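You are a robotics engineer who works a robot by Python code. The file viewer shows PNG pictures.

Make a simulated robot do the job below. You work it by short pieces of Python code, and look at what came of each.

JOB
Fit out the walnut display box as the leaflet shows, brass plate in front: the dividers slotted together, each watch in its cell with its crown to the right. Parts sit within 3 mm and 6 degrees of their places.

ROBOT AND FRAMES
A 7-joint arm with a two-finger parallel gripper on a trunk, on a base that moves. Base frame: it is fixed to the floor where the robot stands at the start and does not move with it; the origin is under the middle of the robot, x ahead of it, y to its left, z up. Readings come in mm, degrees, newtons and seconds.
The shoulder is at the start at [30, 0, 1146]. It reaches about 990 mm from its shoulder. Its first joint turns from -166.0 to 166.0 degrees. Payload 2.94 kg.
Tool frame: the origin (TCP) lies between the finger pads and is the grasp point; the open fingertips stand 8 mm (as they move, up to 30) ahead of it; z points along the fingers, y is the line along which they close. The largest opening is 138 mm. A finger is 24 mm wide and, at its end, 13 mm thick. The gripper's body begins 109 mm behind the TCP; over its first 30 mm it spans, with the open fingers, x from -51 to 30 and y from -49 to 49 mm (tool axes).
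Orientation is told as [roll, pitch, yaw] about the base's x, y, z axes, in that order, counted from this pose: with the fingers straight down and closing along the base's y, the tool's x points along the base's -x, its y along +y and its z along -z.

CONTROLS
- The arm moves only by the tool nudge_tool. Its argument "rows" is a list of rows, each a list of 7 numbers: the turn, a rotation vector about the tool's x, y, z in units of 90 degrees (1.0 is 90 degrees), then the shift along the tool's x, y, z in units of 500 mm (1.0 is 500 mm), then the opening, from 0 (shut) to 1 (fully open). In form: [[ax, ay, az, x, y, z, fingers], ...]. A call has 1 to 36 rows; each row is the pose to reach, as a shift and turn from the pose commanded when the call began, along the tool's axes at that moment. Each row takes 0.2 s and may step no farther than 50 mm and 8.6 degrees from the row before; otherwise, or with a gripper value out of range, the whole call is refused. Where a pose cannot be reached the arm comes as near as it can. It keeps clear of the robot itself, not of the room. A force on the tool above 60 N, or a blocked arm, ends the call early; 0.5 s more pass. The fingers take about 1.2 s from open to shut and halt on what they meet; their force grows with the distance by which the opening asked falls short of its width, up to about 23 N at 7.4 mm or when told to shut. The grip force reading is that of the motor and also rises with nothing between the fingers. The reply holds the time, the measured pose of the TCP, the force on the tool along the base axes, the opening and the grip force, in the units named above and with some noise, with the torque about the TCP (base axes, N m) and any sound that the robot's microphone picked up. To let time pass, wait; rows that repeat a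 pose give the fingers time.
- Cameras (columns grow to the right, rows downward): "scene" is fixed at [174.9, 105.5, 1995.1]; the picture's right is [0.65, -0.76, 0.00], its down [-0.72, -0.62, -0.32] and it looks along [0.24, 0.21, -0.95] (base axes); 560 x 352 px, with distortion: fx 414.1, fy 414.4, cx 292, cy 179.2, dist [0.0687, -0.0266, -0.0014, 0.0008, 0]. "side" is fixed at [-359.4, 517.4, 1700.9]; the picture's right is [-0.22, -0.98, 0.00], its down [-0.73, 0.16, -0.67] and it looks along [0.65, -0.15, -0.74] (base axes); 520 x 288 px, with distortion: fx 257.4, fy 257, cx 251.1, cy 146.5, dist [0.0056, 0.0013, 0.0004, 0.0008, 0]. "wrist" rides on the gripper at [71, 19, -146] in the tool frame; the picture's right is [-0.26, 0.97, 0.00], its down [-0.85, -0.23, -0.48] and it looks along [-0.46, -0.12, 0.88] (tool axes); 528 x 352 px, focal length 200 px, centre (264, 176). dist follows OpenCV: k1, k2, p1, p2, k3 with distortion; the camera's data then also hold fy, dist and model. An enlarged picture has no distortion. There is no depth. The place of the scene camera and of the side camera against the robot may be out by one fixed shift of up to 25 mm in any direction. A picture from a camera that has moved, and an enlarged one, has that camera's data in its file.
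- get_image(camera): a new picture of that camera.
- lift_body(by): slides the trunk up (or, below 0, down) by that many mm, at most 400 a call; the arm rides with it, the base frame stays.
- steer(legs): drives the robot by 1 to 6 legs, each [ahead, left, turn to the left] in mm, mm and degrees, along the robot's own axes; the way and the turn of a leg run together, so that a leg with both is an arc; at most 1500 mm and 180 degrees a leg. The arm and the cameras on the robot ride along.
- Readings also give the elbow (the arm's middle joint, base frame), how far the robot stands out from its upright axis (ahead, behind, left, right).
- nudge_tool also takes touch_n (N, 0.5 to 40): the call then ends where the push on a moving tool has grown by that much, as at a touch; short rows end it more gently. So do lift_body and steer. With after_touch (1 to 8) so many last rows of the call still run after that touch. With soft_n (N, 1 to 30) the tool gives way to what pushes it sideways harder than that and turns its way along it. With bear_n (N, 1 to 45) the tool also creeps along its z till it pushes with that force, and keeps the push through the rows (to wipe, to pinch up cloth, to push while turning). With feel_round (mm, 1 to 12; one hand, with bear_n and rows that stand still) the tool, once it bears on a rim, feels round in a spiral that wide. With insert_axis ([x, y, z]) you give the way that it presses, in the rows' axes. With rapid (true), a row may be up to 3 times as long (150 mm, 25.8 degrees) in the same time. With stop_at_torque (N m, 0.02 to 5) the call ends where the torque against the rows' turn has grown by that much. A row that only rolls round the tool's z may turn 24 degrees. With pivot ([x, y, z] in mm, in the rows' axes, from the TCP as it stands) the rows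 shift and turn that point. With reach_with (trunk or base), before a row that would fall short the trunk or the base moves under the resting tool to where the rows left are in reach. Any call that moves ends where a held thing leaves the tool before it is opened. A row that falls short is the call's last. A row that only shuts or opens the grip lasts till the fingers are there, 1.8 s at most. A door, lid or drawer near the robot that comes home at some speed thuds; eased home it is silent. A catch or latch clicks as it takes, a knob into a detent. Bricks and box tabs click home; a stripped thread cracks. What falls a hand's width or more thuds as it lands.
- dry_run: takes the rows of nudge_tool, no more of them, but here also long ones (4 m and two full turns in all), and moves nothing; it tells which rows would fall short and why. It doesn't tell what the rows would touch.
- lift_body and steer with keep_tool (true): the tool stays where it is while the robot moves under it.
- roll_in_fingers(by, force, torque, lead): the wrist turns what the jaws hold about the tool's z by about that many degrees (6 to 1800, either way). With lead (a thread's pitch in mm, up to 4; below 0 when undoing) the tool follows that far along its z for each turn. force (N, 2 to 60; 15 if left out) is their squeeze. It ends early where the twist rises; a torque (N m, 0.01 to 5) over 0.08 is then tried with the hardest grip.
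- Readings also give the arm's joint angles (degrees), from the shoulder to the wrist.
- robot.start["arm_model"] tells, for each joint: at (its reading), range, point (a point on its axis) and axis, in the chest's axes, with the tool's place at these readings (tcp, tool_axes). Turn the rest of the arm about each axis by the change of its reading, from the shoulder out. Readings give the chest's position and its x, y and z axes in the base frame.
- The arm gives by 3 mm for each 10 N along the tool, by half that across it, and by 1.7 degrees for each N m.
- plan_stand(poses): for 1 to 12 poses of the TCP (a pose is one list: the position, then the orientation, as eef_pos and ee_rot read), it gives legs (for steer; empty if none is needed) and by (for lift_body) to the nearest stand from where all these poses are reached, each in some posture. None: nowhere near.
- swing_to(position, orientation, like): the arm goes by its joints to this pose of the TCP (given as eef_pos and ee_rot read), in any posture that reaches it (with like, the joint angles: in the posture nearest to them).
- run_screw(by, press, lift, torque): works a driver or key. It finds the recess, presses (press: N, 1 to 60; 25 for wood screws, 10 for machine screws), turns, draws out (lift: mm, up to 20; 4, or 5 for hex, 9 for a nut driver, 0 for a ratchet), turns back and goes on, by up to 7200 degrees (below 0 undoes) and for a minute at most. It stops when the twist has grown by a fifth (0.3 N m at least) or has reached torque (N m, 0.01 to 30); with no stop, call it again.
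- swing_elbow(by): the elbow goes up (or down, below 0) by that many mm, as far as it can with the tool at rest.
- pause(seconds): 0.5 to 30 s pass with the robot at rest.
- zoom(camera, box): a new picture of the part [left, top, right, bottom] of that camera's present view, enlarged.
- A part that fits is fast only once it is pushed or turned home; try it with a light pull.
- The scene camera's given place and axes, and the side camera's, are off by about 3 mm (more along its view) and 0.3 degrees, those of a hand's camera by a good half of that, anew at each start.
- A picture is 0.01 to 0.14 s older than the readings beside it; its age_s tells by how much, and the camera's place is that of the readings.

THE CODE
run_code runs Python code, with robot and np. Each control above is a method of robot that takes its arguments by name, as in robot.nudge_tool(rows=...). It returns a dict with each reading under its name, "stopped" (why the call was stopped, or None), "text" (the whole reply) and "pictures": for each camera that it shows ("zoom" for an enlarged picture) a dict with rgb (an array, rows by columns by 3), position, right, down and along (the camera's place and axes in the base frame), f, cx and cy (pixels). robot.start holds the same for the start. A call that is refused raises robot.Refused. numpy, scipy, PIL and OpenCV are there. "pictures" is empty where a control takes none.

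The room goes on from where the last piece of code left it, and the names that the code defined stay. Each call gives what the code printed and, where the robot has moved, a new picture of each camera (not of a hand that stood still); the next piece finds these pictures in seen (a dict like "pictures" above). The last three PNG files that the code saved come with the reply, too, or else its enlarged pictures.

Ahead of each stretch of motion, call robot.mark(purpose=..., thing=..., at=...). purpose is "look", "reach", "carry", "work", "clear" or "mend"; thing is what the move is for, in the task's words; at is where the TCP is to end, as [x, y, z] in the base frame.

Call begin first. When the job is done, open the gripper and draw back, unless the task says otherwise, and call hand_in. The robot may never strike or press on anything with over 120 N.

Request:
begin()

```text
The code runs in /workdir/runs/start0.
t: 0.0
eef_pos: [446.3, -34.6, 1152.2]
ee_rot: [0.1, 0.0, 0.0]
force: [-0.2, 0.2, 0.1]
torque: [0.02, 0.02, 0.01]
gripper_width: 137.9
grasp_force: 0.1
joint angles: [-11.4, 6.7, -17.7, 101.4, 2.1, 72.2, -6.8]
elbow: [106.0, 6.0, 1500.5]
trunk travel left (down, up): [-366.0, 88.0]
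robot x, y, heading: [0.3, -2.1, 0.0]
stands out: [497.0, 283.0, 290.0, 283.0]
chest position: [0.5, 0.2, 1147.1]
chest axes: [[1.0, 0.0, 0.0], [0.0, 1.0, 0.0], [0.0, 0.0, 1.0]]
at 0 s; pictures: scene, wrist, side
```

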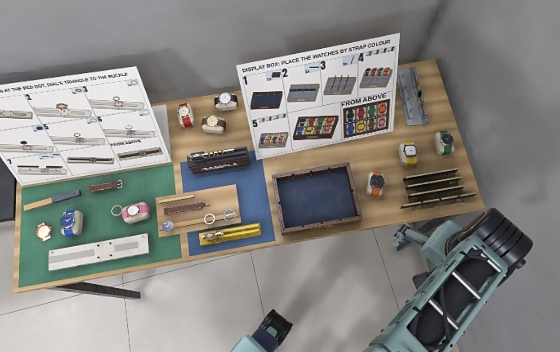

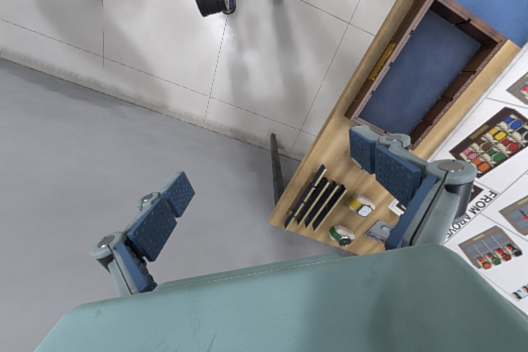

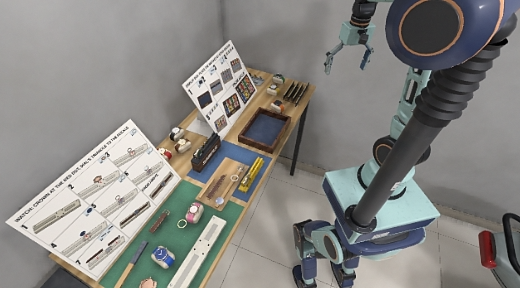

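```python
from PIL import Image
import cv2
def Z(cam,box,name=None):
    r=robot.zoom(camera=cam,box=box)
    p=r['pictures']['zoom']
    if name: Image.fromarray(p['rgb']).save(name)
    return p
print(robot.start.keys())
print(robot.start['arm_model'])
for k,v in robot.start['pictures'].items(): print(k,{a:b for a,b in v.items() if a!='rgb'})
p1=Z('scene',[230,25,410,165],'a.png')
p2=Z('scene',[350,110,490,230],'b.png')
p3=Z('scene',[260,150,380,250],'c.png')
print({a:b for a,b in p1.items() if a!='rgb'},p1['rgb'].shape)
```

```text
dict_keys(['stopped', 'text', 't', 'eef_pos', 'ee_rot', 'force', 'torque', 'gripper_width', 'grasp_force', 'joint angles', 'elbow', 'trunk travel left (down, up)', 'robot x, y, heading', 'stands out', 'chest position', 'chest axes', 'pictures', 'arm_model'])
{'at': [-11.44, 6.7, -17.7, 101.39, 2.14, 72.23, -6.8], 'range': [[-164.0, 164.0], [-84.0, 118.0], [-147.0, 147.0], [2.0, 147.0], [-164.0, 164.0], [-115.0, 115.0], [-172.0, 172.0]], 'point': [[30.0, 0.0, -140.0], [30.0, 0.0, 0.0], [42.4, 2.5, 107.3], [105.0, 4.6, 353.7], [221.4, -8.0, 352.1], [446.4, -34.9, 279.5], [446.4, -34.9, 209.5]], 'axis': [[0.0, 0.0, -1.0], [-0.1983, 0.9801, 0.0], [0.1144, 0.0231, 0.9932], [0.107, 0.9936, -0.0355], [0.9456, -0.1127, -0.3051], [0.1184, 0.993, 0.0001], [0.0001, 0.0001, -1.0]], 'slides': [False, False, False, False, False, False, False], 'tcp': [446.5, -34.8, 7.5], 'tool_axes': [[-1.0, 0.0, -0.0001], [0.0, 1.0, 0.0001], [0.0001, 0.0001, -1.0]]}
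scene {'position': array([ 174.9,  105.5, 1995.1]), 'right': array([ 0.6521, -0.7581,  0.    ]), 'down': array([-0.7195, -0.6189, -0.3152]), 'along': array([ 0.239 ,  0.2055, -0.949 ]), 'f': 414.1, 'cx': 292.0, 'cy': 179.2, 'fy': 414.4, 'dist': array([ 0.0687, -0.0266, -0.0014,  0.0008,  0.    ]), 'model': 'radial', 'age_s': 0.068}
wrist {'position': array([ 375.9,  -17.1, 1299.7]), 'right': array([ 2.602e-01,  9.656e-01, -8.000e-04]), 'down': array([ 0.8495, -0.2286,  0.4755]), 'along': array([ 0.459 , -0.1244, -0.8797]), 'f': 200.5, 'cx': 264.0, 'cy': 176.0, 'age_s': 0.053}
side {'position': array([-359.4,  517.4, 1700.9]), 'right': array([-0.2201, -0.9755,  0.    ]), 'down': array([-0.7253,  0.1636, -0.6687]), 'along': array([ 0.6523, -0.1472, -0.7435]), 'f': 257.4, 'cx': 251.1, 'cy': 146.5, 'fy': 257.0, 'dist': array([0.0056, 0.0013, 0.0004, 0.0008, 0.    ]), 'model': 'radial', 'age_s': 0.086}
{'position': array([ 174.9,  105.5, 1995.1]), 'right': array([ 0.6521, -0.7581,  0.    ]), 'down': array([-0.7195, -0.6189, -0.3152]), 'along': array([ 0.239 ,  0.2055, -0.949 ]), 'f': 1047.1, 'cx': 209.9, 'cy': 385.5, 'age_s': 0.068} (350, 560, 3)
at 0 s; pictures: a.png, b.png, c.png
```

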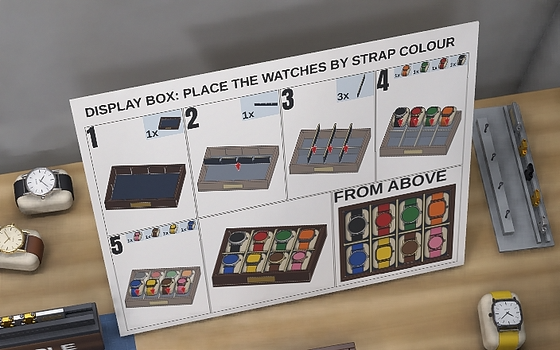

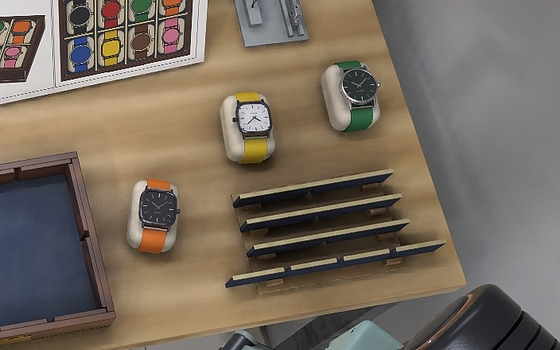

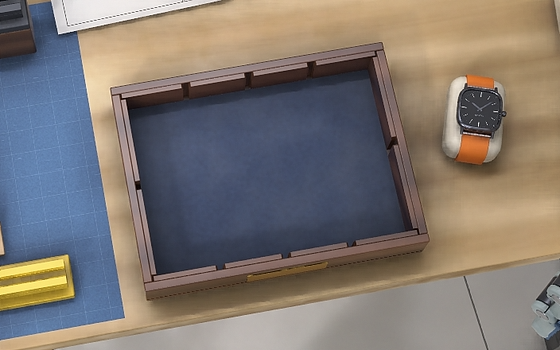

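```python
p1=Z('scene',[335,88,400,142],'a.png')
p2=Z('scene',[238,55,330,120],'b.png')
p3=Z('scene',[315,40,405,100],'c.png')
```

```text
at 0 s; pictures: a.png, b.png, c.png
```

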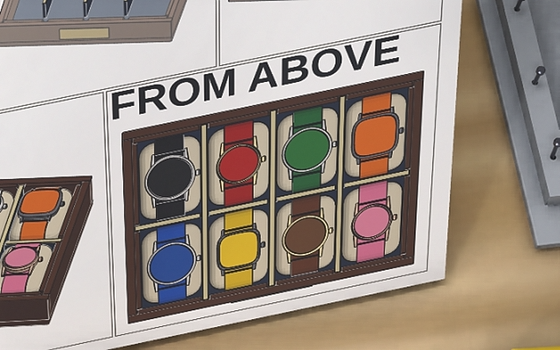

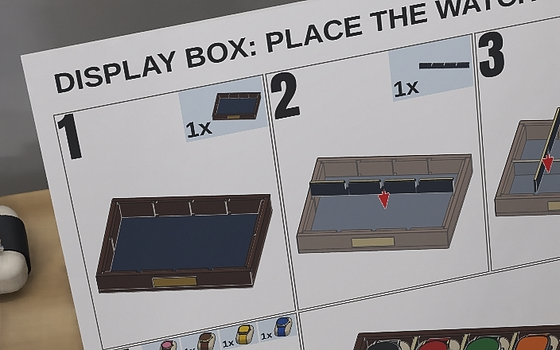

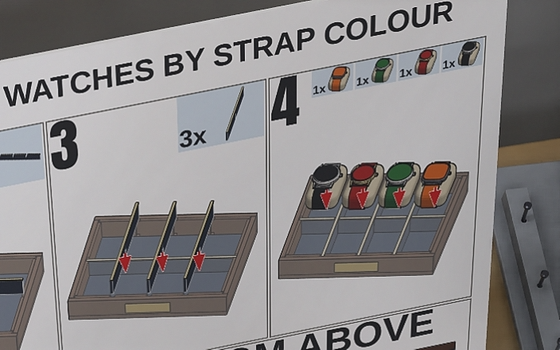

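```python
p1=Z('scene',[165,85,250,140],'a.png')
p2=Z('scene',[20,175,170,270],'b.png')
p3=Z('scene',[140,140,280,255],'c.png')
```

```text
at 0 s; pictures: a.png, b.png, c.png
```

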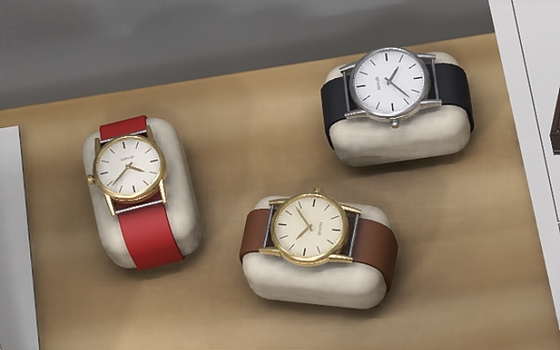

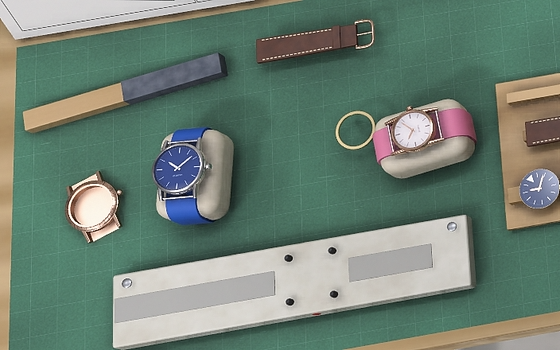

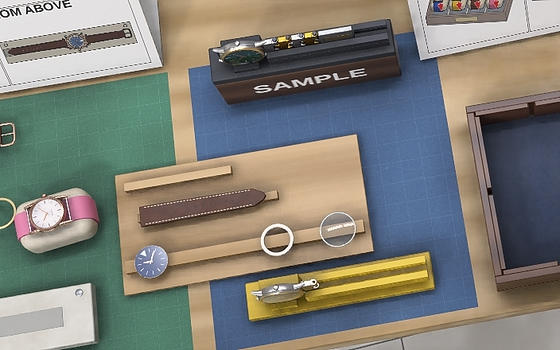

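```python
s1=Z('side',[230,100,300,160],'a.png')
s2=Z('side',[255,65,325,120],'b.png')
s3=Z('side',[140,115,250,280],'c.png')
for p in (s1,s2,s3): print({a:b for a,b in p.items() if a!='rgb'},p['rgb'].shape)
```

```text
{'position': array([-359.4,  517.4, 1700.9]), 'right': array([-0.2201, -0.9755,  0.    ]), 'down': array([-0.7253,  0.1636, -0.6687]), 'along': array([ 0.6523, -0.1472, -0.7435]), 'f': 1237.2, 'cx': 193.2, 'cy': 224.0, 'age_s': 0.086} (289, 520, 3)
{'position': array([-359.4,  517.4, 1700.9]), 'right': array([-0.2201, -0.9755,  0.    ]), 'down': array([-0.7253,  0.1636, -0.6687]), 'along': array([ 0.6523, -0.1472, -0.7435]), 'f': 1348.6, 'cx': 56.2, 'cy': 427.6, 'age_s': 0.086} (289, 520, 3)
{'position': array([-359.4,  517.4, 1700.9]), 'right': array([-0.2201, -0.9755,  0.    ]), 'down': array([-0.7253,  0.1636, -0.6687]), 'along': array([ 0.6523, -0.1472, -0.7435]), 'f': 450.9, 'cx': 358.1, 'cy': 55.2, 'age_s': 0.086} (289, 520, 3)
at 0 s; pictures: a.png, b.png, c.png
```

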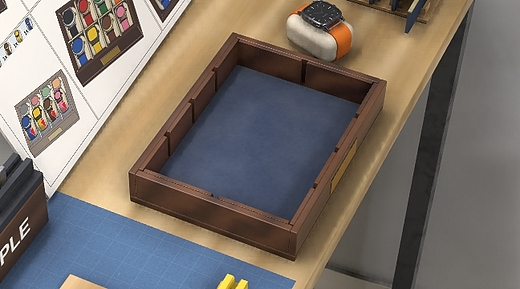

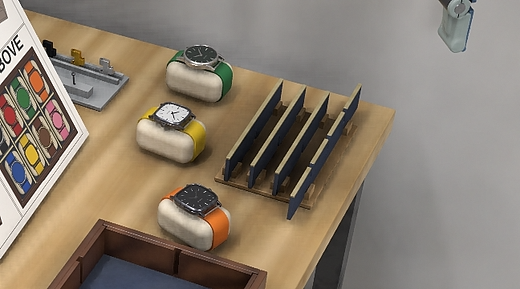

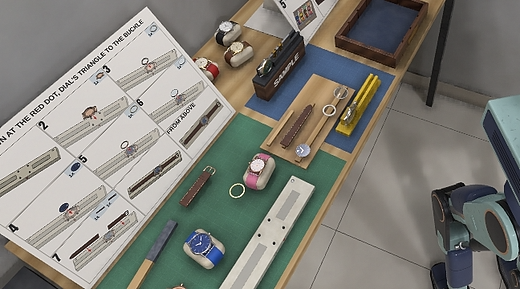

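```python
w1=Z('wrist',[270,150,390,255],'a.png')
w2=Z('wrist',[335,0,525,160],'b.png')
for p in (w1,w2): print({a:b for a,b in p.items() if a!='rgb'},p['rgb'].shape)
```

```text
{'position': array([ 375.9,  -17.1, 1299.7]), 'right': array([ 2.602e-01,  9.656e-01, -8.000e-04]), 'down': array([ 0.8495, -0.2286,  0.4755]), 'along': array([ 0.459 , -0.1244, -0.8797]), 'f': 672.2, 'cx': 42.7, 'cy': 87.2, 'age_s': 0.053} (352, 528, 3)
{'position': array([ 375.9,  -17.1, 1299.7]), 'right': array([ 2.602e-01,  9.656e-01, -8.000e-04]), 'down': array([ 0.8495, -0.2286,  0.4755]), 'along': array([ 0.459 , -0.1244, -0.8797]), 'f': 441.1, 'cx': -52.8, 'cy': 387.2, 'age_s': 0.053} (352, 528, 3)
at 0 s; pictures: a.png, b.png
```

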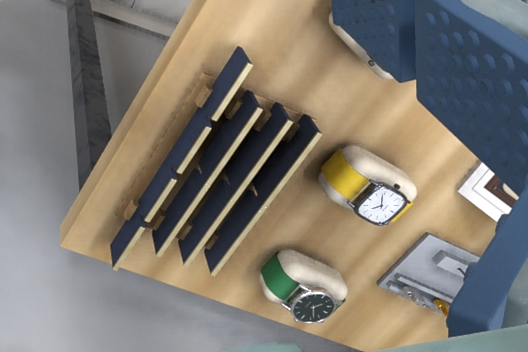

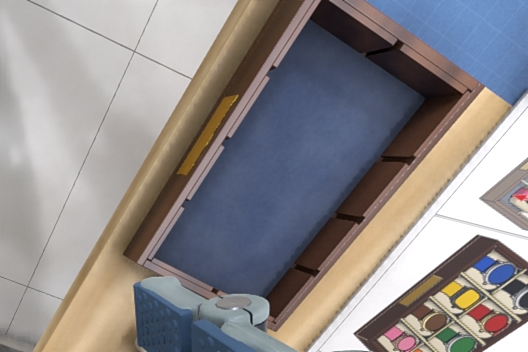

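```python
import pickle
from scipy.spatial.transform import Rotation as Rot
from scipy.optimize import least_squares
def ray(p,u,v):
    if 'dist' in p and p.get('dist') is not None:
        K=np.array([[p['f'],0,p['cx']],[0,p.get('fy',p['f']),p['cy']],[0,0,1]])
        x,y=cv2.undistortPoints(np.array([[[u,v]]],float),K,np.array(p['dist']))[0,0]
    else:
        x=(u-p['cx'])/p['f'];y=(v-p['cy'])/p['f']
    d=np.array(p['along'])+x*np.array(p['right'])+y*np.array(p['down'])
    return np.array(p['position'],float),d/np.linalg.norm(d)
def onz(p,u,v,z):
    o,d=ray(p,u,v); return o+d*(z-o[2])/d[2]
def proj(p,P):
    P=np.atleast_2d(np.array(P,float))-np.array(p['position'])
    zc=P@np.array(p['along']); x=P@np.array(p['right'])/zc; y=P@np.array(p['down'])/zc
    if p.get('dist') is not None:
        k1,k2,p1,p2,k3=p['dist'];r2=x*x+y*y;s=1+k1*r2+k2*r2*r2+k3*r2**3
        x,y=x*s+2*p1*x*y+p2*(r2+2*x*x),y*s+p1*(r2+2*y*y)+2*p2*x*y
    return np.stack([p['cx']+p['f']*x,p['cy']+p.get('fy',p['f'])*y],1)
def tri(obs):
    A=np.zeros((3,3));b=np.zeros(3);R=[]
    for p,u,v in obs:
        o,d=ray(p,u,v);M=np.eye(3)-np.outer(d,d);A+=M;b+=M@o;R.append((o,M))
    X=np.linalg.solve(A,b)
    return X,[round(float(np.linalg.norm(M@(X-o))),1) for o,M in R]
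def show(p,name,box=None,s=2,pts=None,lines=None,grid=0,gamma=1.0):
    im=p['rgb']
    if gamma!=1: im=(255*(im/255.)**gamma).astype(np.uint8)
    if box is None: box=[0,0,im.shape[1],im.shape[0]]
    l,t,r,b=box
    im=cv2.resize(im[t:b,l:r],None,fx=s,fy=s,interpolation=cv2.INTER_CUBIC)
    f=lambda q:(int(round(((q[0]-l+.5)*s-.5)*16)),int(round(((q[1]-t+.5)*s-.5)*16)))
    if grid:
        for x in range((l//grid+1)*grid,r,grid):
            X=int((x-l+.5)*s);cv2.line(im,(X,0),(X,8),(255,255,0),1);cv2.putText(im,str(x),(X-10,20),0,.4,(255,255,0),1)
            for y in range((t//grid+1)*grid,b,grid):
                cv2.circle(im,(X,int((y-t+.5)*s)),1,(0,255,255),-1)
        for y in range((t//grid+1)*grid,b,grid):
            Y=int((y-t+.5)*s);cv2.line(im,(0,Y),(8,Y),(255,255,0),1);cv2.putText(im,str(y),(10,Y+4),0,.4,(255,255,0),1)
    if pts is not None:
        for q in proj(p,pts): cv2.circle(im,f(q),40,(255,0,0),1,cv2.LINE_AA,4)
    if lines is not None:
        for L in lines:
            q=proj(p,L)
            for a,c in zip(q[:-1],q[1:]): cv2.line(im,f(a),f(c),(0,255,0),1,cv2.LINE_AA,4)
    Image.fromarray(im).save(name)
np.set_printoptions(precision=2,suppress=True,linewidth=150)
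sb=Z('scene',[265,158,370,238])
show(sb,'a.png',grid=20)
show(s1,'b.png',grid=20)
show(w2,'c.png',grid=20)
```

```text
at 0 s; pictures: a.png, b.png, c.png
```

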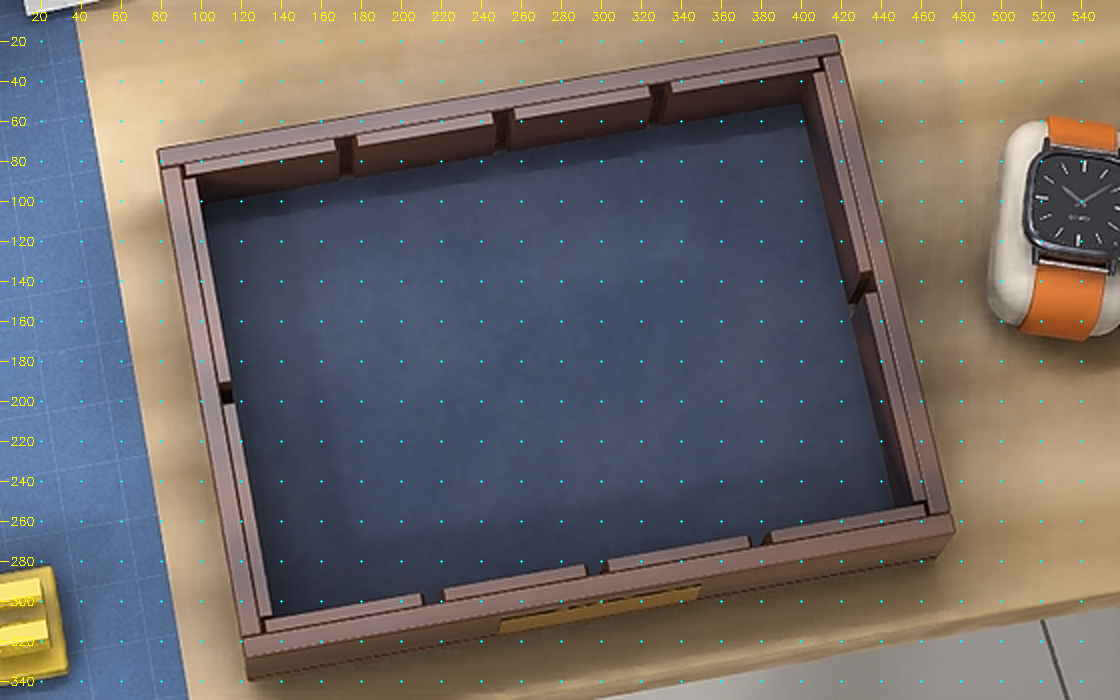

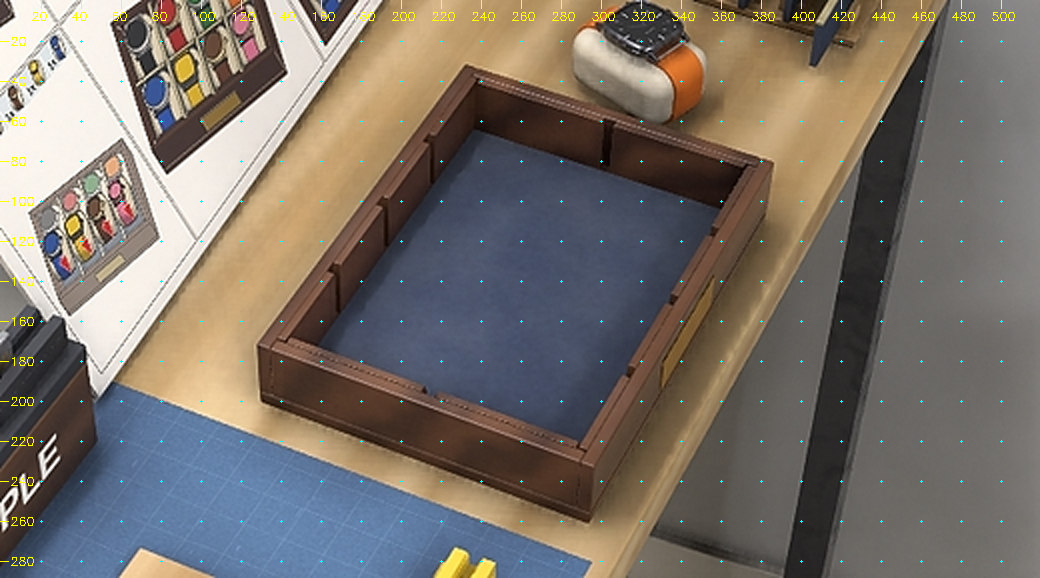

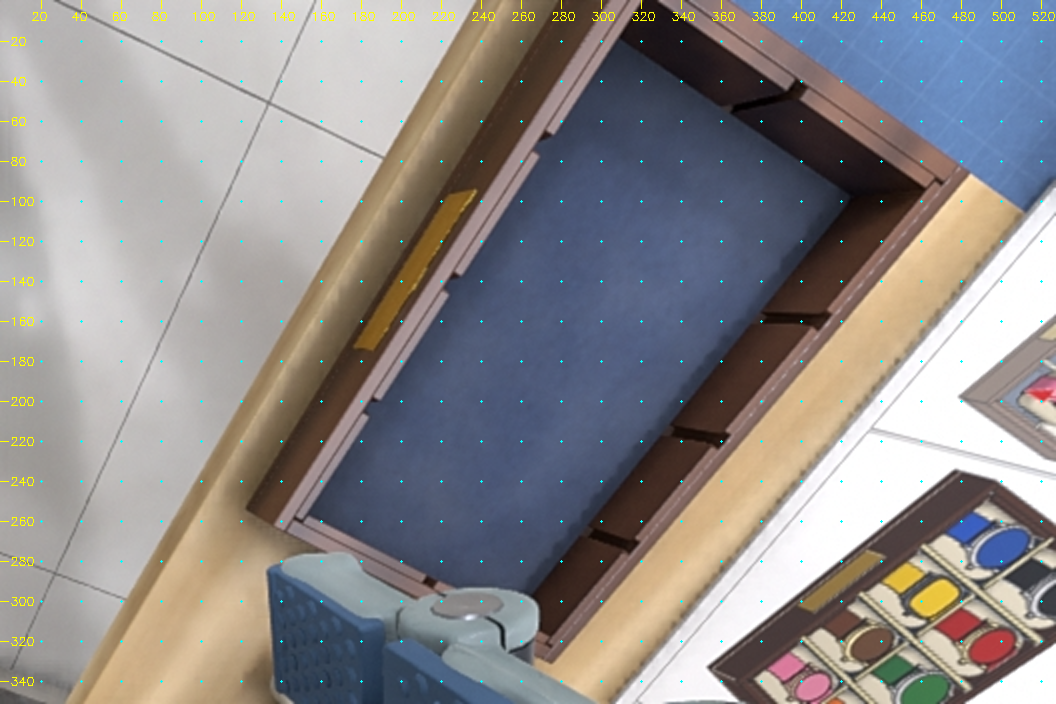

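```python
h=lambda u,v,s=2:((u+.5)/s-.5,(v+.5)/s-.5)
C={'BL':[(158,150),(257,345),(969,172)],'BR':[(836,35),(468,65),(551,661)],'FR':[(955,531),(773,162),(276,525)],'FL':[(244,656),(595,464),None],
'FLb':[(249,682),(590,522),None],'FRb':[(936,559),(766,216),(246,509)]}
for k,(a,b,c) in C.items():
    print(k,tri([(sb,*h(*a)),(s1,*h(*b))]))
    if c: print('   sc+wr',tri([(sb,*h(*a)),(w2,*h(*c))]),' side+wr',tri([(s1,*h(*b)),(w2,*h(*c))]))
sd=Z('scene',[392,158,484,216]); s2=Z('side',[268,72,320,112]); w1=Z('wrist',[275,158,355,238])
show(sd,'a.png',grid=20);show(s2,'b.png',grid=20);show(w1,'c.png',grid=20)
```

```text
BL (array([426.17, 398.87, 889.28]), [2.4, 2.4])
   sc+wr (array([435.44, 400.26, 880.27]), [8.3, 8.3])  side+wr (array([441.56, 400.56, 879.34]), [3.2, 3.2])
BR (array([598.94, 257.03, 890.23]), [1.7, 1.7])
   sc+wr (array([603.77, 253.4 , 892.29]), [6.5, 6.5])  side+wr (array([613.29, 256.45, 882.74]), [2.9, 2.9])
FR (array([494.3 , 127.59, 889.16]), [2.4, 2.4])
   sc+wr (array([498.58, 124.57, 897.87]), [7.9, 7.9])  side+wr (array([508.94, 127.25, 881.3 ]), [4.1, 4.1])
FL (array([319.91, 268.82, 891.96]), [2.2, 2.2])
FLb (array([320.03, 268.21, 852.28]), [2.5, 2.5])
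FRb (array([493.2 , 127.3 , 854.07]), [2.5, 2.5])
   sc+wr (array([499.32, 124.6 , 858.26]), [8.5, 8.5])  side+wr (array([509.22, 126.35, 844.15]), [3.9, 3.9])
at 0 s; pictures: a.png, b.png, c.png
```

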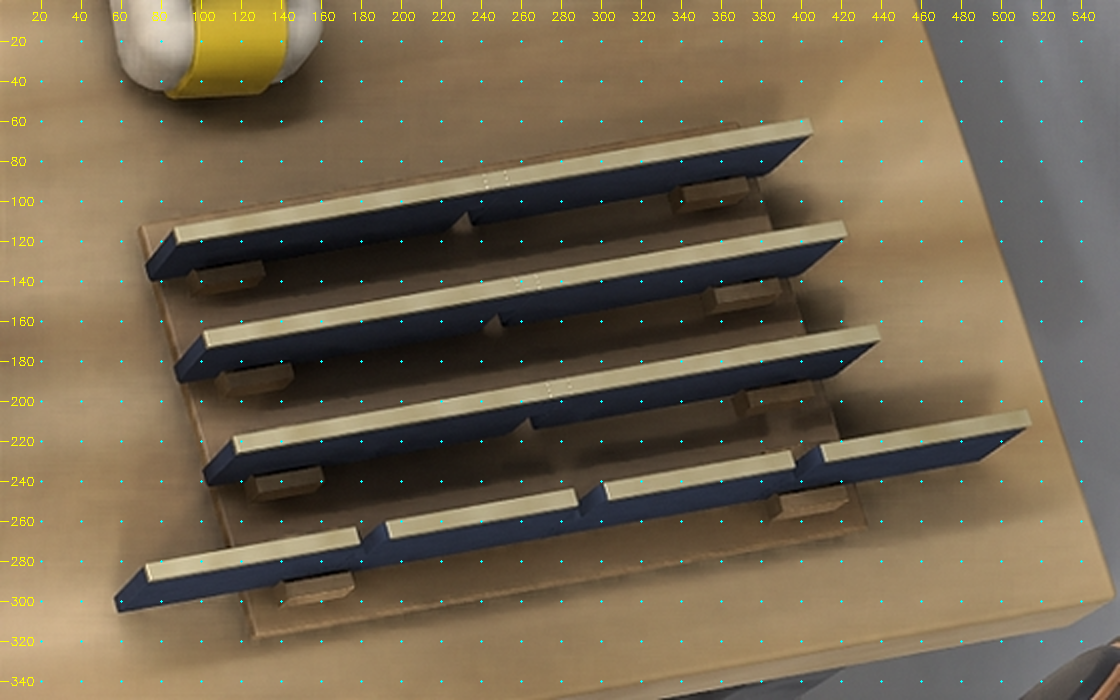

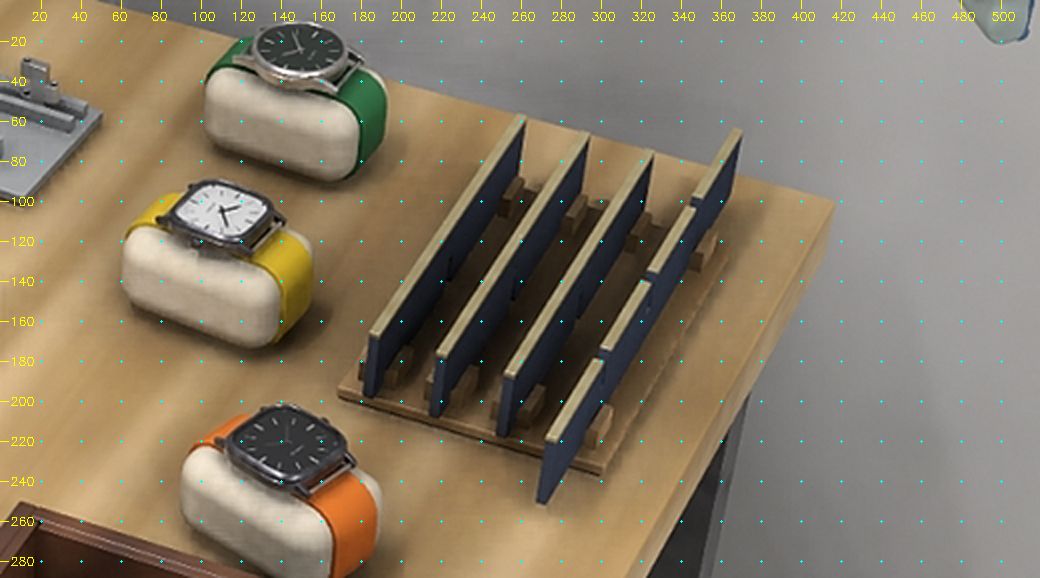

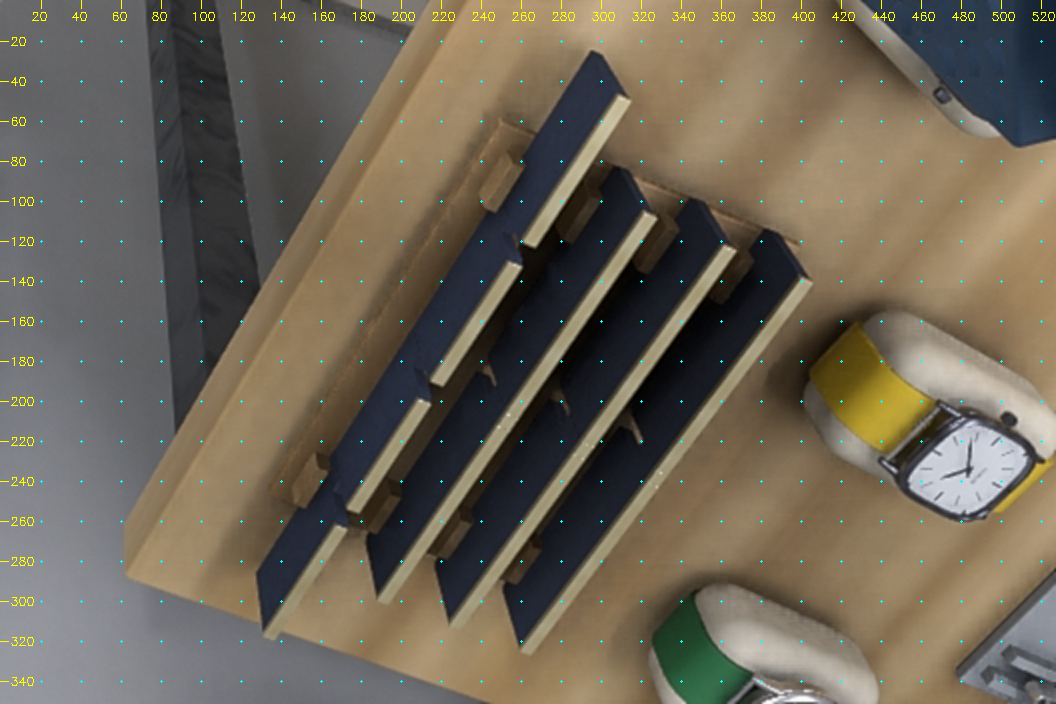

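```python
OBS=[] # (name, camkind, pic, u, v, sigma px)
def add(name,kind,p,uv,s=2,sig=0.7): OBS.append((name,kind,p,*h(*uv,s),sig))
for k,(a,b,c) in C.items():
    add(k,'scene',sb,a);add(k,'side',s1,b)
    if c:add(k,'wrist',w2,c)
D={'Ll':[(147,574),(552,440),(622,97)],'Lr':[(1028,416),(737,130),(270,638)],'S1l':[(235,444),(509,377),(650,214)],'S1r':[(878,332),(650,151),(383,602)],
'S2l':[(206,339),(441,356),(729,247)],'S2r':[(845,228),(585,133),(455,626)],'S3l':[(175,236),(374,336),(805,280)],'S3r':[(811,125),(521,117),(526,653)],'Llb':[(117,605),(541,503),(597,52)],'TFR':[(1114,594),(835,203),(127,576)]}
for k,(a,b,c) in D.items():
    add(k,'scene',sd,a);add(k,'side',s2,b);add(k,'wrist',w1,c)
CAL=np.zeros(21)
def corr(p,kind,c=None):
    c=CAL if c is None else c
    q=dict(p)
    M=np.array([p['right'],p['down'],p['along']],float).T
    U,_,Vt=np.linalg.svd(M);M=U@Vt
    i={'scene':3,'side':9,'wrist':15}[kind]
    q['position']=np.array(p['position'])+M@c[i:i+3]+(c[:3] if kind!='wrist' else 0)
    M=M@Rot.from_rotvec(np.radians(c[i+3:i+6])).as_matrix()
    q['right'],q['down'],q['along']=M.T
    return q
SIG=np.array([14]*3+[2,2,4,.25,.25,.25]*2+[1.2,1.2,2,.15,.15,.15])
def BA(extra=None):
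    global CAL,PT
    names=sorted(set(o[0] for o in OBS))
    X0=[tri([(corr(o[2],o[1]),o[3],o[4]) for o in OBS if o[0]==n])[0] for n in names]
    def res(x):
        c=x[:21];P=dict(zip(names,x[21:].reshape(-1,3)));r=list(c/SIG);cache={}
        for n,k,p,u,v,s in OBS:
            if id(p) not in cache: cache[id(p)]=corr(p,k,c)
            r+=list((proj(cache[id(p)],P[n])[0]-[u,v])/s)
        if extra: r+=extra(P)
        return np.array(r)
    s=least_squares(res,np.r_[CAL,np.ravel(X0)])
    CAL=s.x[:21];PT=dict(zip(names,s.x[21:].reshape(-1,3)))
    cov=np.linalg.inv(s.jac.T@s.jac);sg=np.sqrt(np.diag(cov))
    print('rms',np.sqrt(np.mean(s.fun**2)),'CAL',CAL)
    for i,n in enumerate(names): print(n,PT[n],sg[21+3*i:24+3*i])
    return s
def ex(P):
    r=[]
    for g in (['BL','BR','FR','FL'],['Ll','Lr','S1l','S1r','S2l','S2r','S3l','S3r'],['FLb','FRb','TFR']):
        z=np.array([P[n][2] for n in g]);r+=list((z-z.mean())/0.2)
    for a,b in (('FL','FLb'),('FR','FRb')): r+=list((P[a]-P[b])[:2]/0.3)
    return r
s=BA(ex)
ang=lambda v:np.degrees(np.arctan2(v[1],v[0]))
for a,b in (('BL','BR'),('FL','FR'),('FL','BL'),('FR','BR'),('Ll','Lr'),('S1l','S1r'),('S2l','S2r'),('S3l','S3r'),('S1l','S2l'),('S2l','S3l')):
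    v=PT[b]-PT[a];print(a,b,round(np.linalg.norm(v),1),round(ang(v),2),(PT[a]+PT[b])/2)
```

```text
rms 0.5351805650682372 CAL [14.95 -1.44 -6.51  0.4  -0.46  1.43  0.27 -0.05 -0.05  0.17  0.21 -1.1   0.04 -0.07 -0.05 -0.02 -0.07 -0.26  0.   -0.03  0.06]
BL [443.73 399.93 883.53] [1.97 2.97 3.48]
BR [617.04 258.58 883.57] [2.5  2.33 3.49]
FL [338.19 269.67 883.63] [1.81 2.33 3.49]
FLb [338.14 269.51 845.02] [1.81 2.32 3.78]
FR [511.89 128.81 883.56] [2.03 1.78 3.49]
FRb [511.98 128.66 845.11] [2.04 1.79 3.78]
Ll [615.01  67.7  878.54] [2.46 1.66 3.59]
Llb [615.26  67.92 850.05] [2.51 1.68 3.78]
Lr [778.21 -63.83 878.64] [3.49 1.8  3.6 ]
S1l [653.18  70.64 878.52] [2.67 1.69 3.59]
S1r [772.73 -26.42 878.63] [3.44 1.74 3.6 ]
S2l [669.59  90.61 878.55] [2.76 1.74 3.59]
S2r [789.1   -6.37 878.62] [3.54 1.74 3.6 ]
S3l [685.73 110.6  878.56] [2.85 1.8  3.59]
S3r [805.58  13.82 878.62] [3.65 1.75 3.6 ]
TFR [ 771.55 -108.    844.94] [3.52 1.95 3.79]
BL BR 223.6 -39.2 [530.39 329.25 883.55]
FL FR 223.6 -39.04 [425.04 199.24 883.6 ]
FL BL 167.7 50.98 [390.96 334.8  883.58]
FR BR 167.0 50.98 [564.46 193.7  883.57]
Ll Lr 209.6 -38.87 [696.61   1.93 878.59]
S1l S1r 154.0 -39.07 [712.96  22.11 878.57]
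S2l S2r 153.9 -39.06 [729.34  42.12 878.58]
S3l S3r 154.0 -38.92 [745.66  62.21 878.59]
S1l S2l 25.8 50.58 [661.38  80.62 878.53]
S2l S3l 25.7 51.07 [677.66 100.6  878.56]
at 0 s; pictures: none, as the robot has not moved
```

```python
A0=-39.05
U=np.array([np.cos(np.radians(A0)),np.sin(np.radians(A0)),0]);V=np.array([-U[1],U[0],0]);ZZ=np.array([0,0,1.])
O=(PT['BL']+PT['BR']+PT['FL']+PT['FR'])/4;O[2]=0
def T(u,v,z): return O+u*U+v*V+z*ZZ
def Ti(P): P=np.array(P,float)-O; return np.array([P@U,P@V,P[2]])
print(O,Ti([0,0,0]))
for n in PT: print(n,Ti(PT[n]))
WP={'orange':(376,184),'yellow':(408,153),'green':(444,143),'red':(185,115),'black':(226,101),'brown':(214,124),'blue':(70,222),'pink':(136,212)}
WZ={k:Z('scene',[max(0,u-46),v-29,max(0,u-46)+93,v+29]) for k,(u,v) in WP.items()}
def ortho(p,u0,u1,v0,v1,z,s):
    uu,vv=np.meshgrid(u0+(np.arange(int((u1-u0)*s))+.5)/s,v1-(np.arange(int((v1-v0)*s))+.5)/s)
    P=O+uu.reshape(-1,1)*U+vv.reshape(-1,1)*V+z*ZZ
    q=proj(p,P).reshape(*uu.shape,2).astype(np.float32)
    return cv2.remap(p['rgb'],q[...,0],q[...,1],cv2.INTER_CUBIC)
def ogrid(im,u0,u1,v0,v1,s,g,lab=1):
    im=im.copy()
    for u in np.arange(np.ceil(u0/g)*g,u1,g):
        X=int(round((u-u0)*s-.5))
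        if round(u/g)%lab==0: cv2.putText(im,str(int(u)),(X-12,12),0,.38,(255,255,0),1)
        for v in np.arange(np.ceil(v0/g)*g,v1,g):
            cv2.circle(im,(X,int(round((v1-v)*s-.5))),1,(0,255,255),-1)
    for v in np.arange(np.ceil(v0/g)*g,v1,g):
        if round(v/g)%lab==0: cv2.putText(im,str(int(v)),(0,int((v1-v)*s)+4),0,.38,(255,255,0),1)
    return im
def og(p,u0,u1,v0,v1,z,s,g=10,lab=1): return ogrid(ortho(p,u0,u1,v0,v1,z,s),u0,u1,v0,v1,s,g,lab)
S0=corr(robot.start['pictures']['scene'],'scene')
Image.fromarray(og(S0,-900,520,-250,450,845,1,50,2)).save('a.png')
tiles=[]
for k,(u,v) in WP.items():
    c=Ti(onz(S0,u,v,875));print(k,c)
    c=np.round(c/10)*10
    tiles.append(og(corr(WZ[k],'scene'),c[0]-50,c[0]+50,c[1]-50,c[1]+50,882,5))
Image.fromarray(np.vstack([np.hstack(tiles[:2]),np.hstack(tiles[2:4])])).save('b.png')
Image.fromarray(np.vstack([np.hstack(tiles[4:6]),np.hstack(tiles[6:8])])).save('c.png')
```

```text
[477.71 264.25   0.  ] [-204.51 -506.17    0.  ]
BL [-111.87   83.97  883.53]
BR [111.77  83.37 883.57]
FL [-111.77  -83.69  883.63]
FLb [-111.71  -83.84  845.02]
FR [111.86 -83.65 883.56]
FRb [112.03 -83.71 845.11]
Ll [230.45 -66.14 878.54]
Llb [230.5  -65.81 850.05]
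Lr [440.06 -65.47 878.64]
S1l [258.24 -39.81 878.52]
S1r [412.23 -39.87 878.63]
S2l [258.41 -13.97 878.55]
S2r [412.31 -13.98 878.62]
S3l [258.35  11.73 878.56]
S3r [412.39  12.07 878.62]
TFR [ 462.71 -103.97  844.94]
orange [173.79   8.6  875.  ]
yellow [286.22  83.59 875.  ]
green [395.44  95.17 875.  ]
red [-333.97  318.83  875.  ]
black [-208.27  344.31  875.  ]
brown [-253.03  274.75  875.  ]
blue [-667.52   50.29  875.  ]
pink [-493.77   46.71  875.  ]
at 0 s; pictures: a.png, b.png, c.png
```

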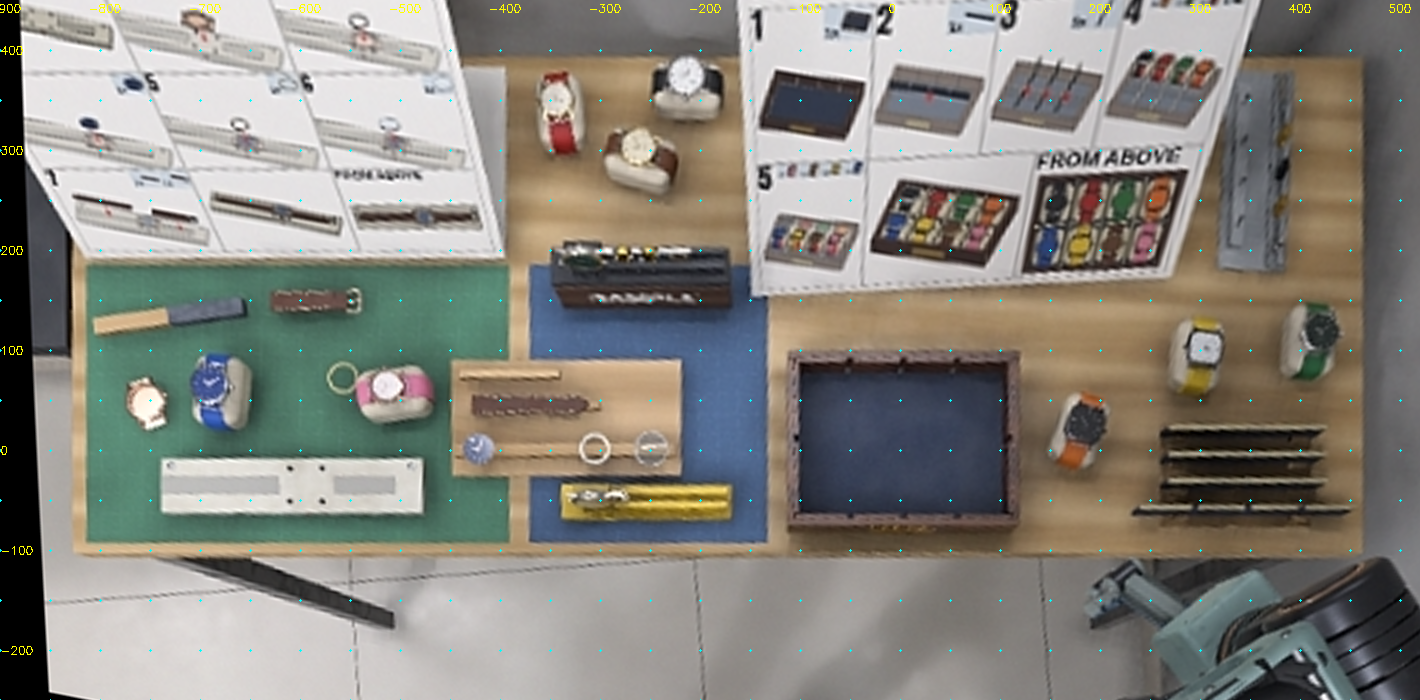

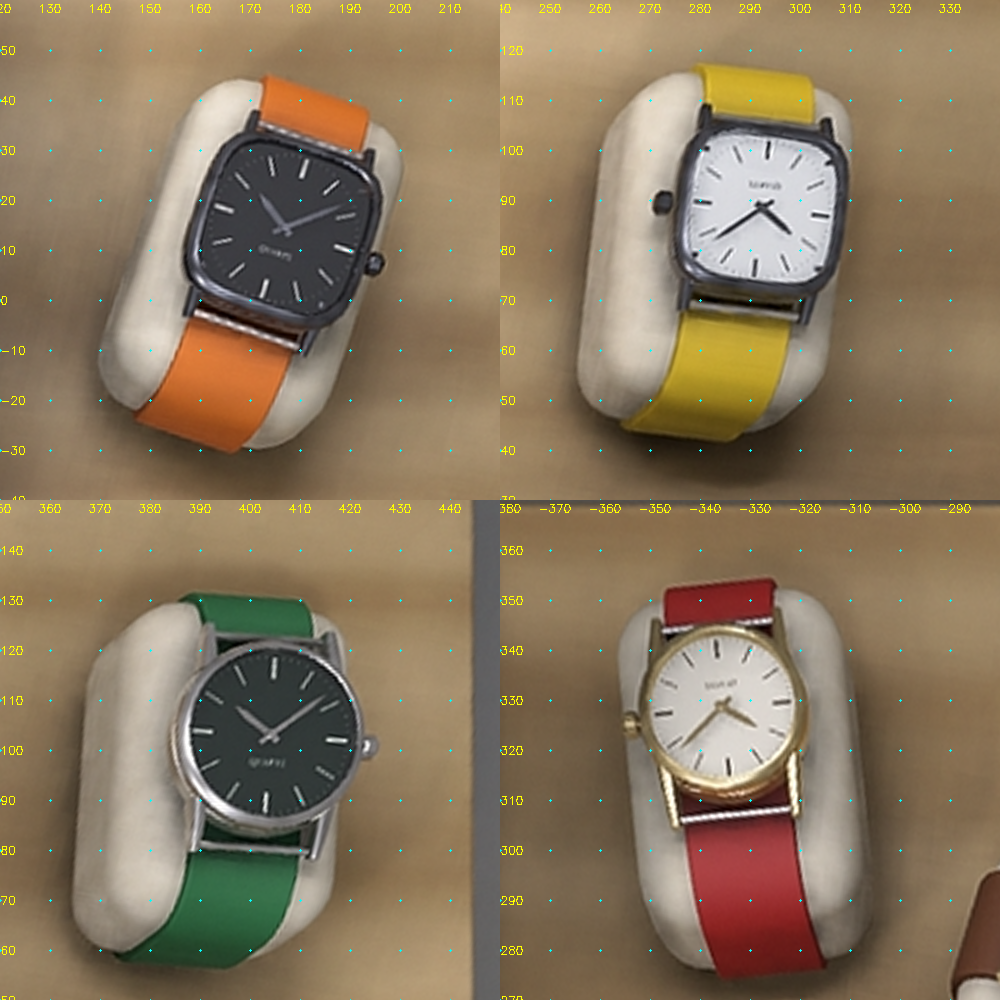

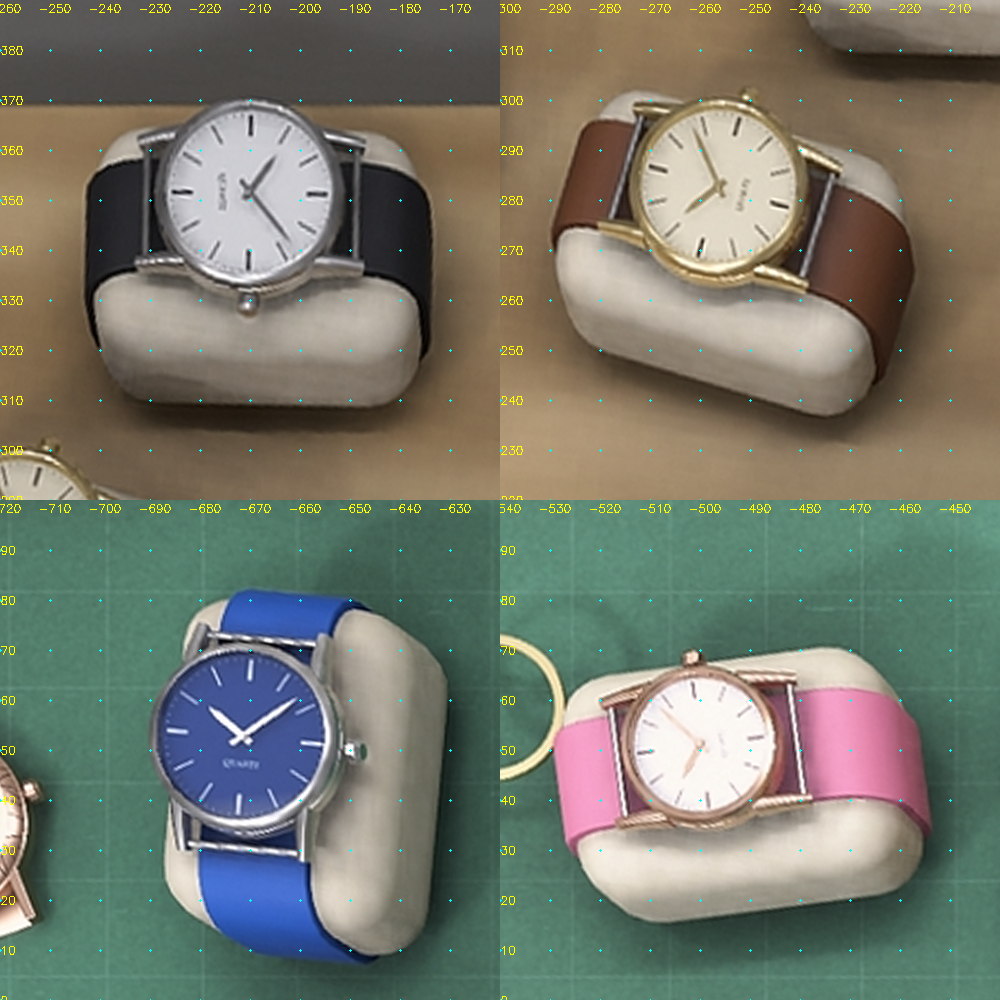

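```python
SD0=corr(robot.start['pictures']['side'],'side')
DC={'orange':(176.6,14.2),'yellow':(292.3,88.3),'green':(404,102.8),'red':(-335.4,328.4),'black':(-210.2,351.6),'brown':(-256.1,282.6),'blue':(-671.7,52.6),'pink':(-500,51)}
WS={}
tiles=[]
for k,(u,v) in DC.items():
    q=proj(SD0,T(u,v,868))[0]
    WS[k]=Z('side',[int(q[0]-43),int(min(q[1]-24,240)),int(q[0]-43)+86,int(min(q[1]-24,240))+48])
    p=corr(WS[k],'side')
    o=S0['position'];P=T(u,v,882);pts=[o+(P-o)*(z-o[2])/(882-o[2]) for z in (880,885,890,895,900)]
    c=proj(p,T(u,v,868))[0].astype(int)
    l=max(0,c[0]-60);t=max(0,min(c[1]-60,169))
    show(p,'t.png',box=[l,t,l+120,t+120],s=4,pts=pts)
    tiles.append(np.array(Image.open('t.png')))
Image.fromarray(np.vstack([np.hstack(tiles[:2]),np.hstack(tiles[2:4])])).save('b.png')
Image.fromarray(np.vstack([np.hstack(tiles[4:6]),np.hstack(tiles[6:8])])).save('c.png')
g=Z('side',[305,0,395,85],'a.png')
```

```text
at 0 s; pictures: b.png, c.png, a.png
```

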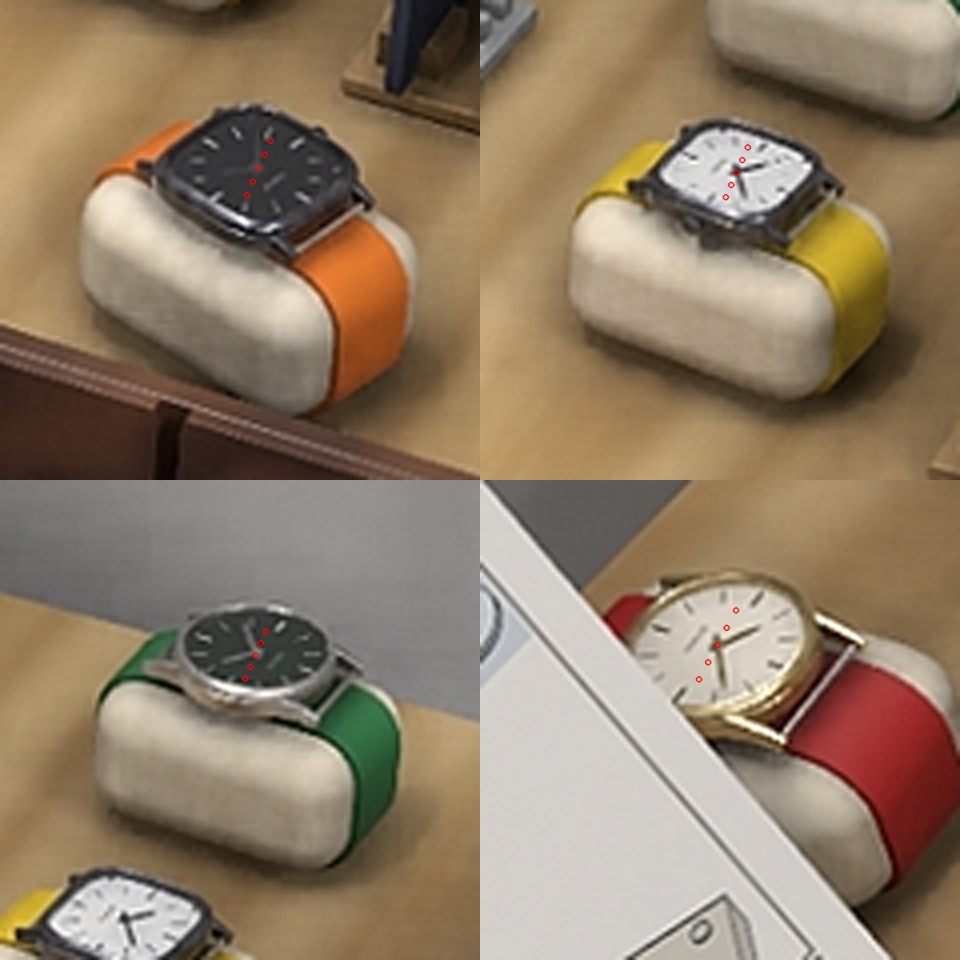

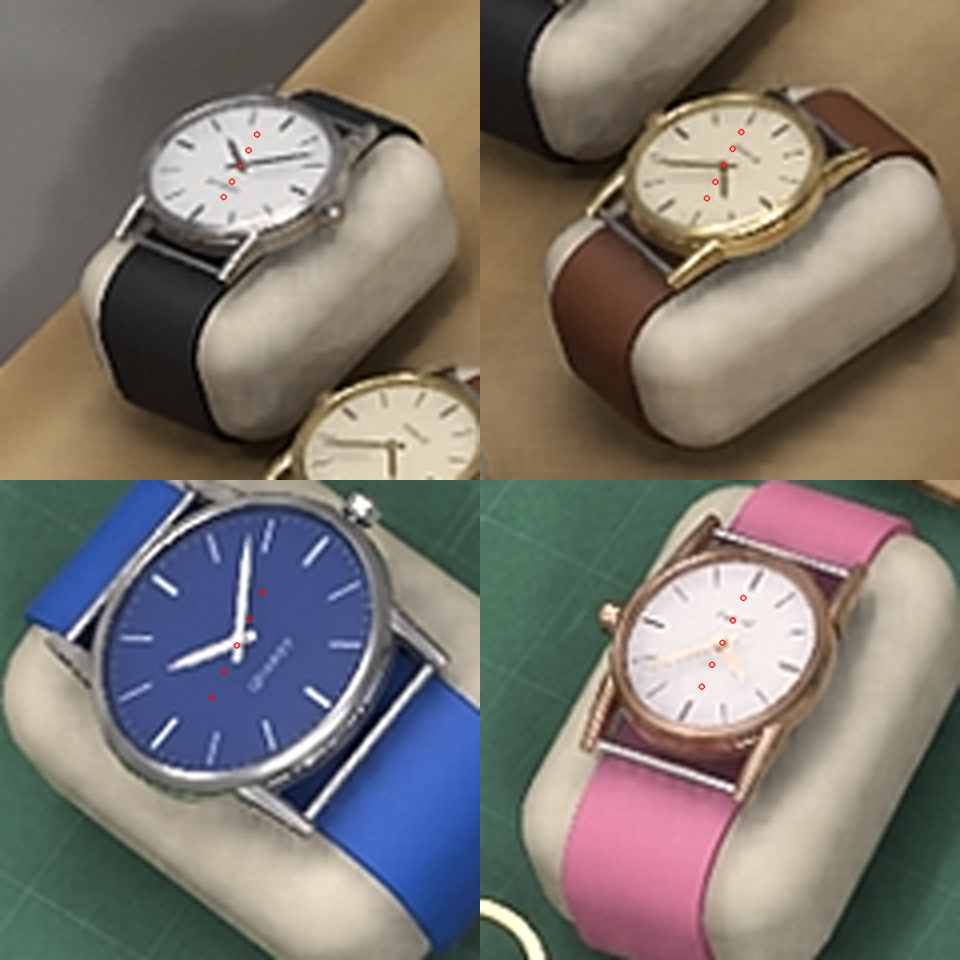

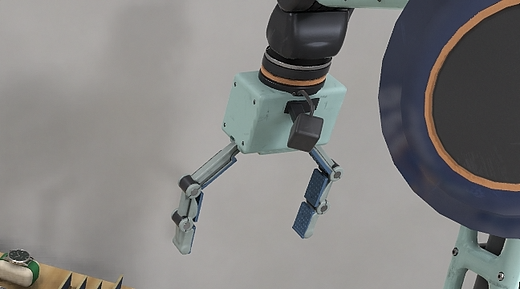

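```python
r1=Z('side',[230,110,520,288]);show(r1,'a.png',grid=20)
l1=Z('side',[130,30,310,150]);show(l1,'b.png',grid=20)
g1=Z('side',[310,18,396,80]);show(g1,'c.png',grid=20)
```

```text
at 0 s; pictures: a.png, b.png, c.png
```

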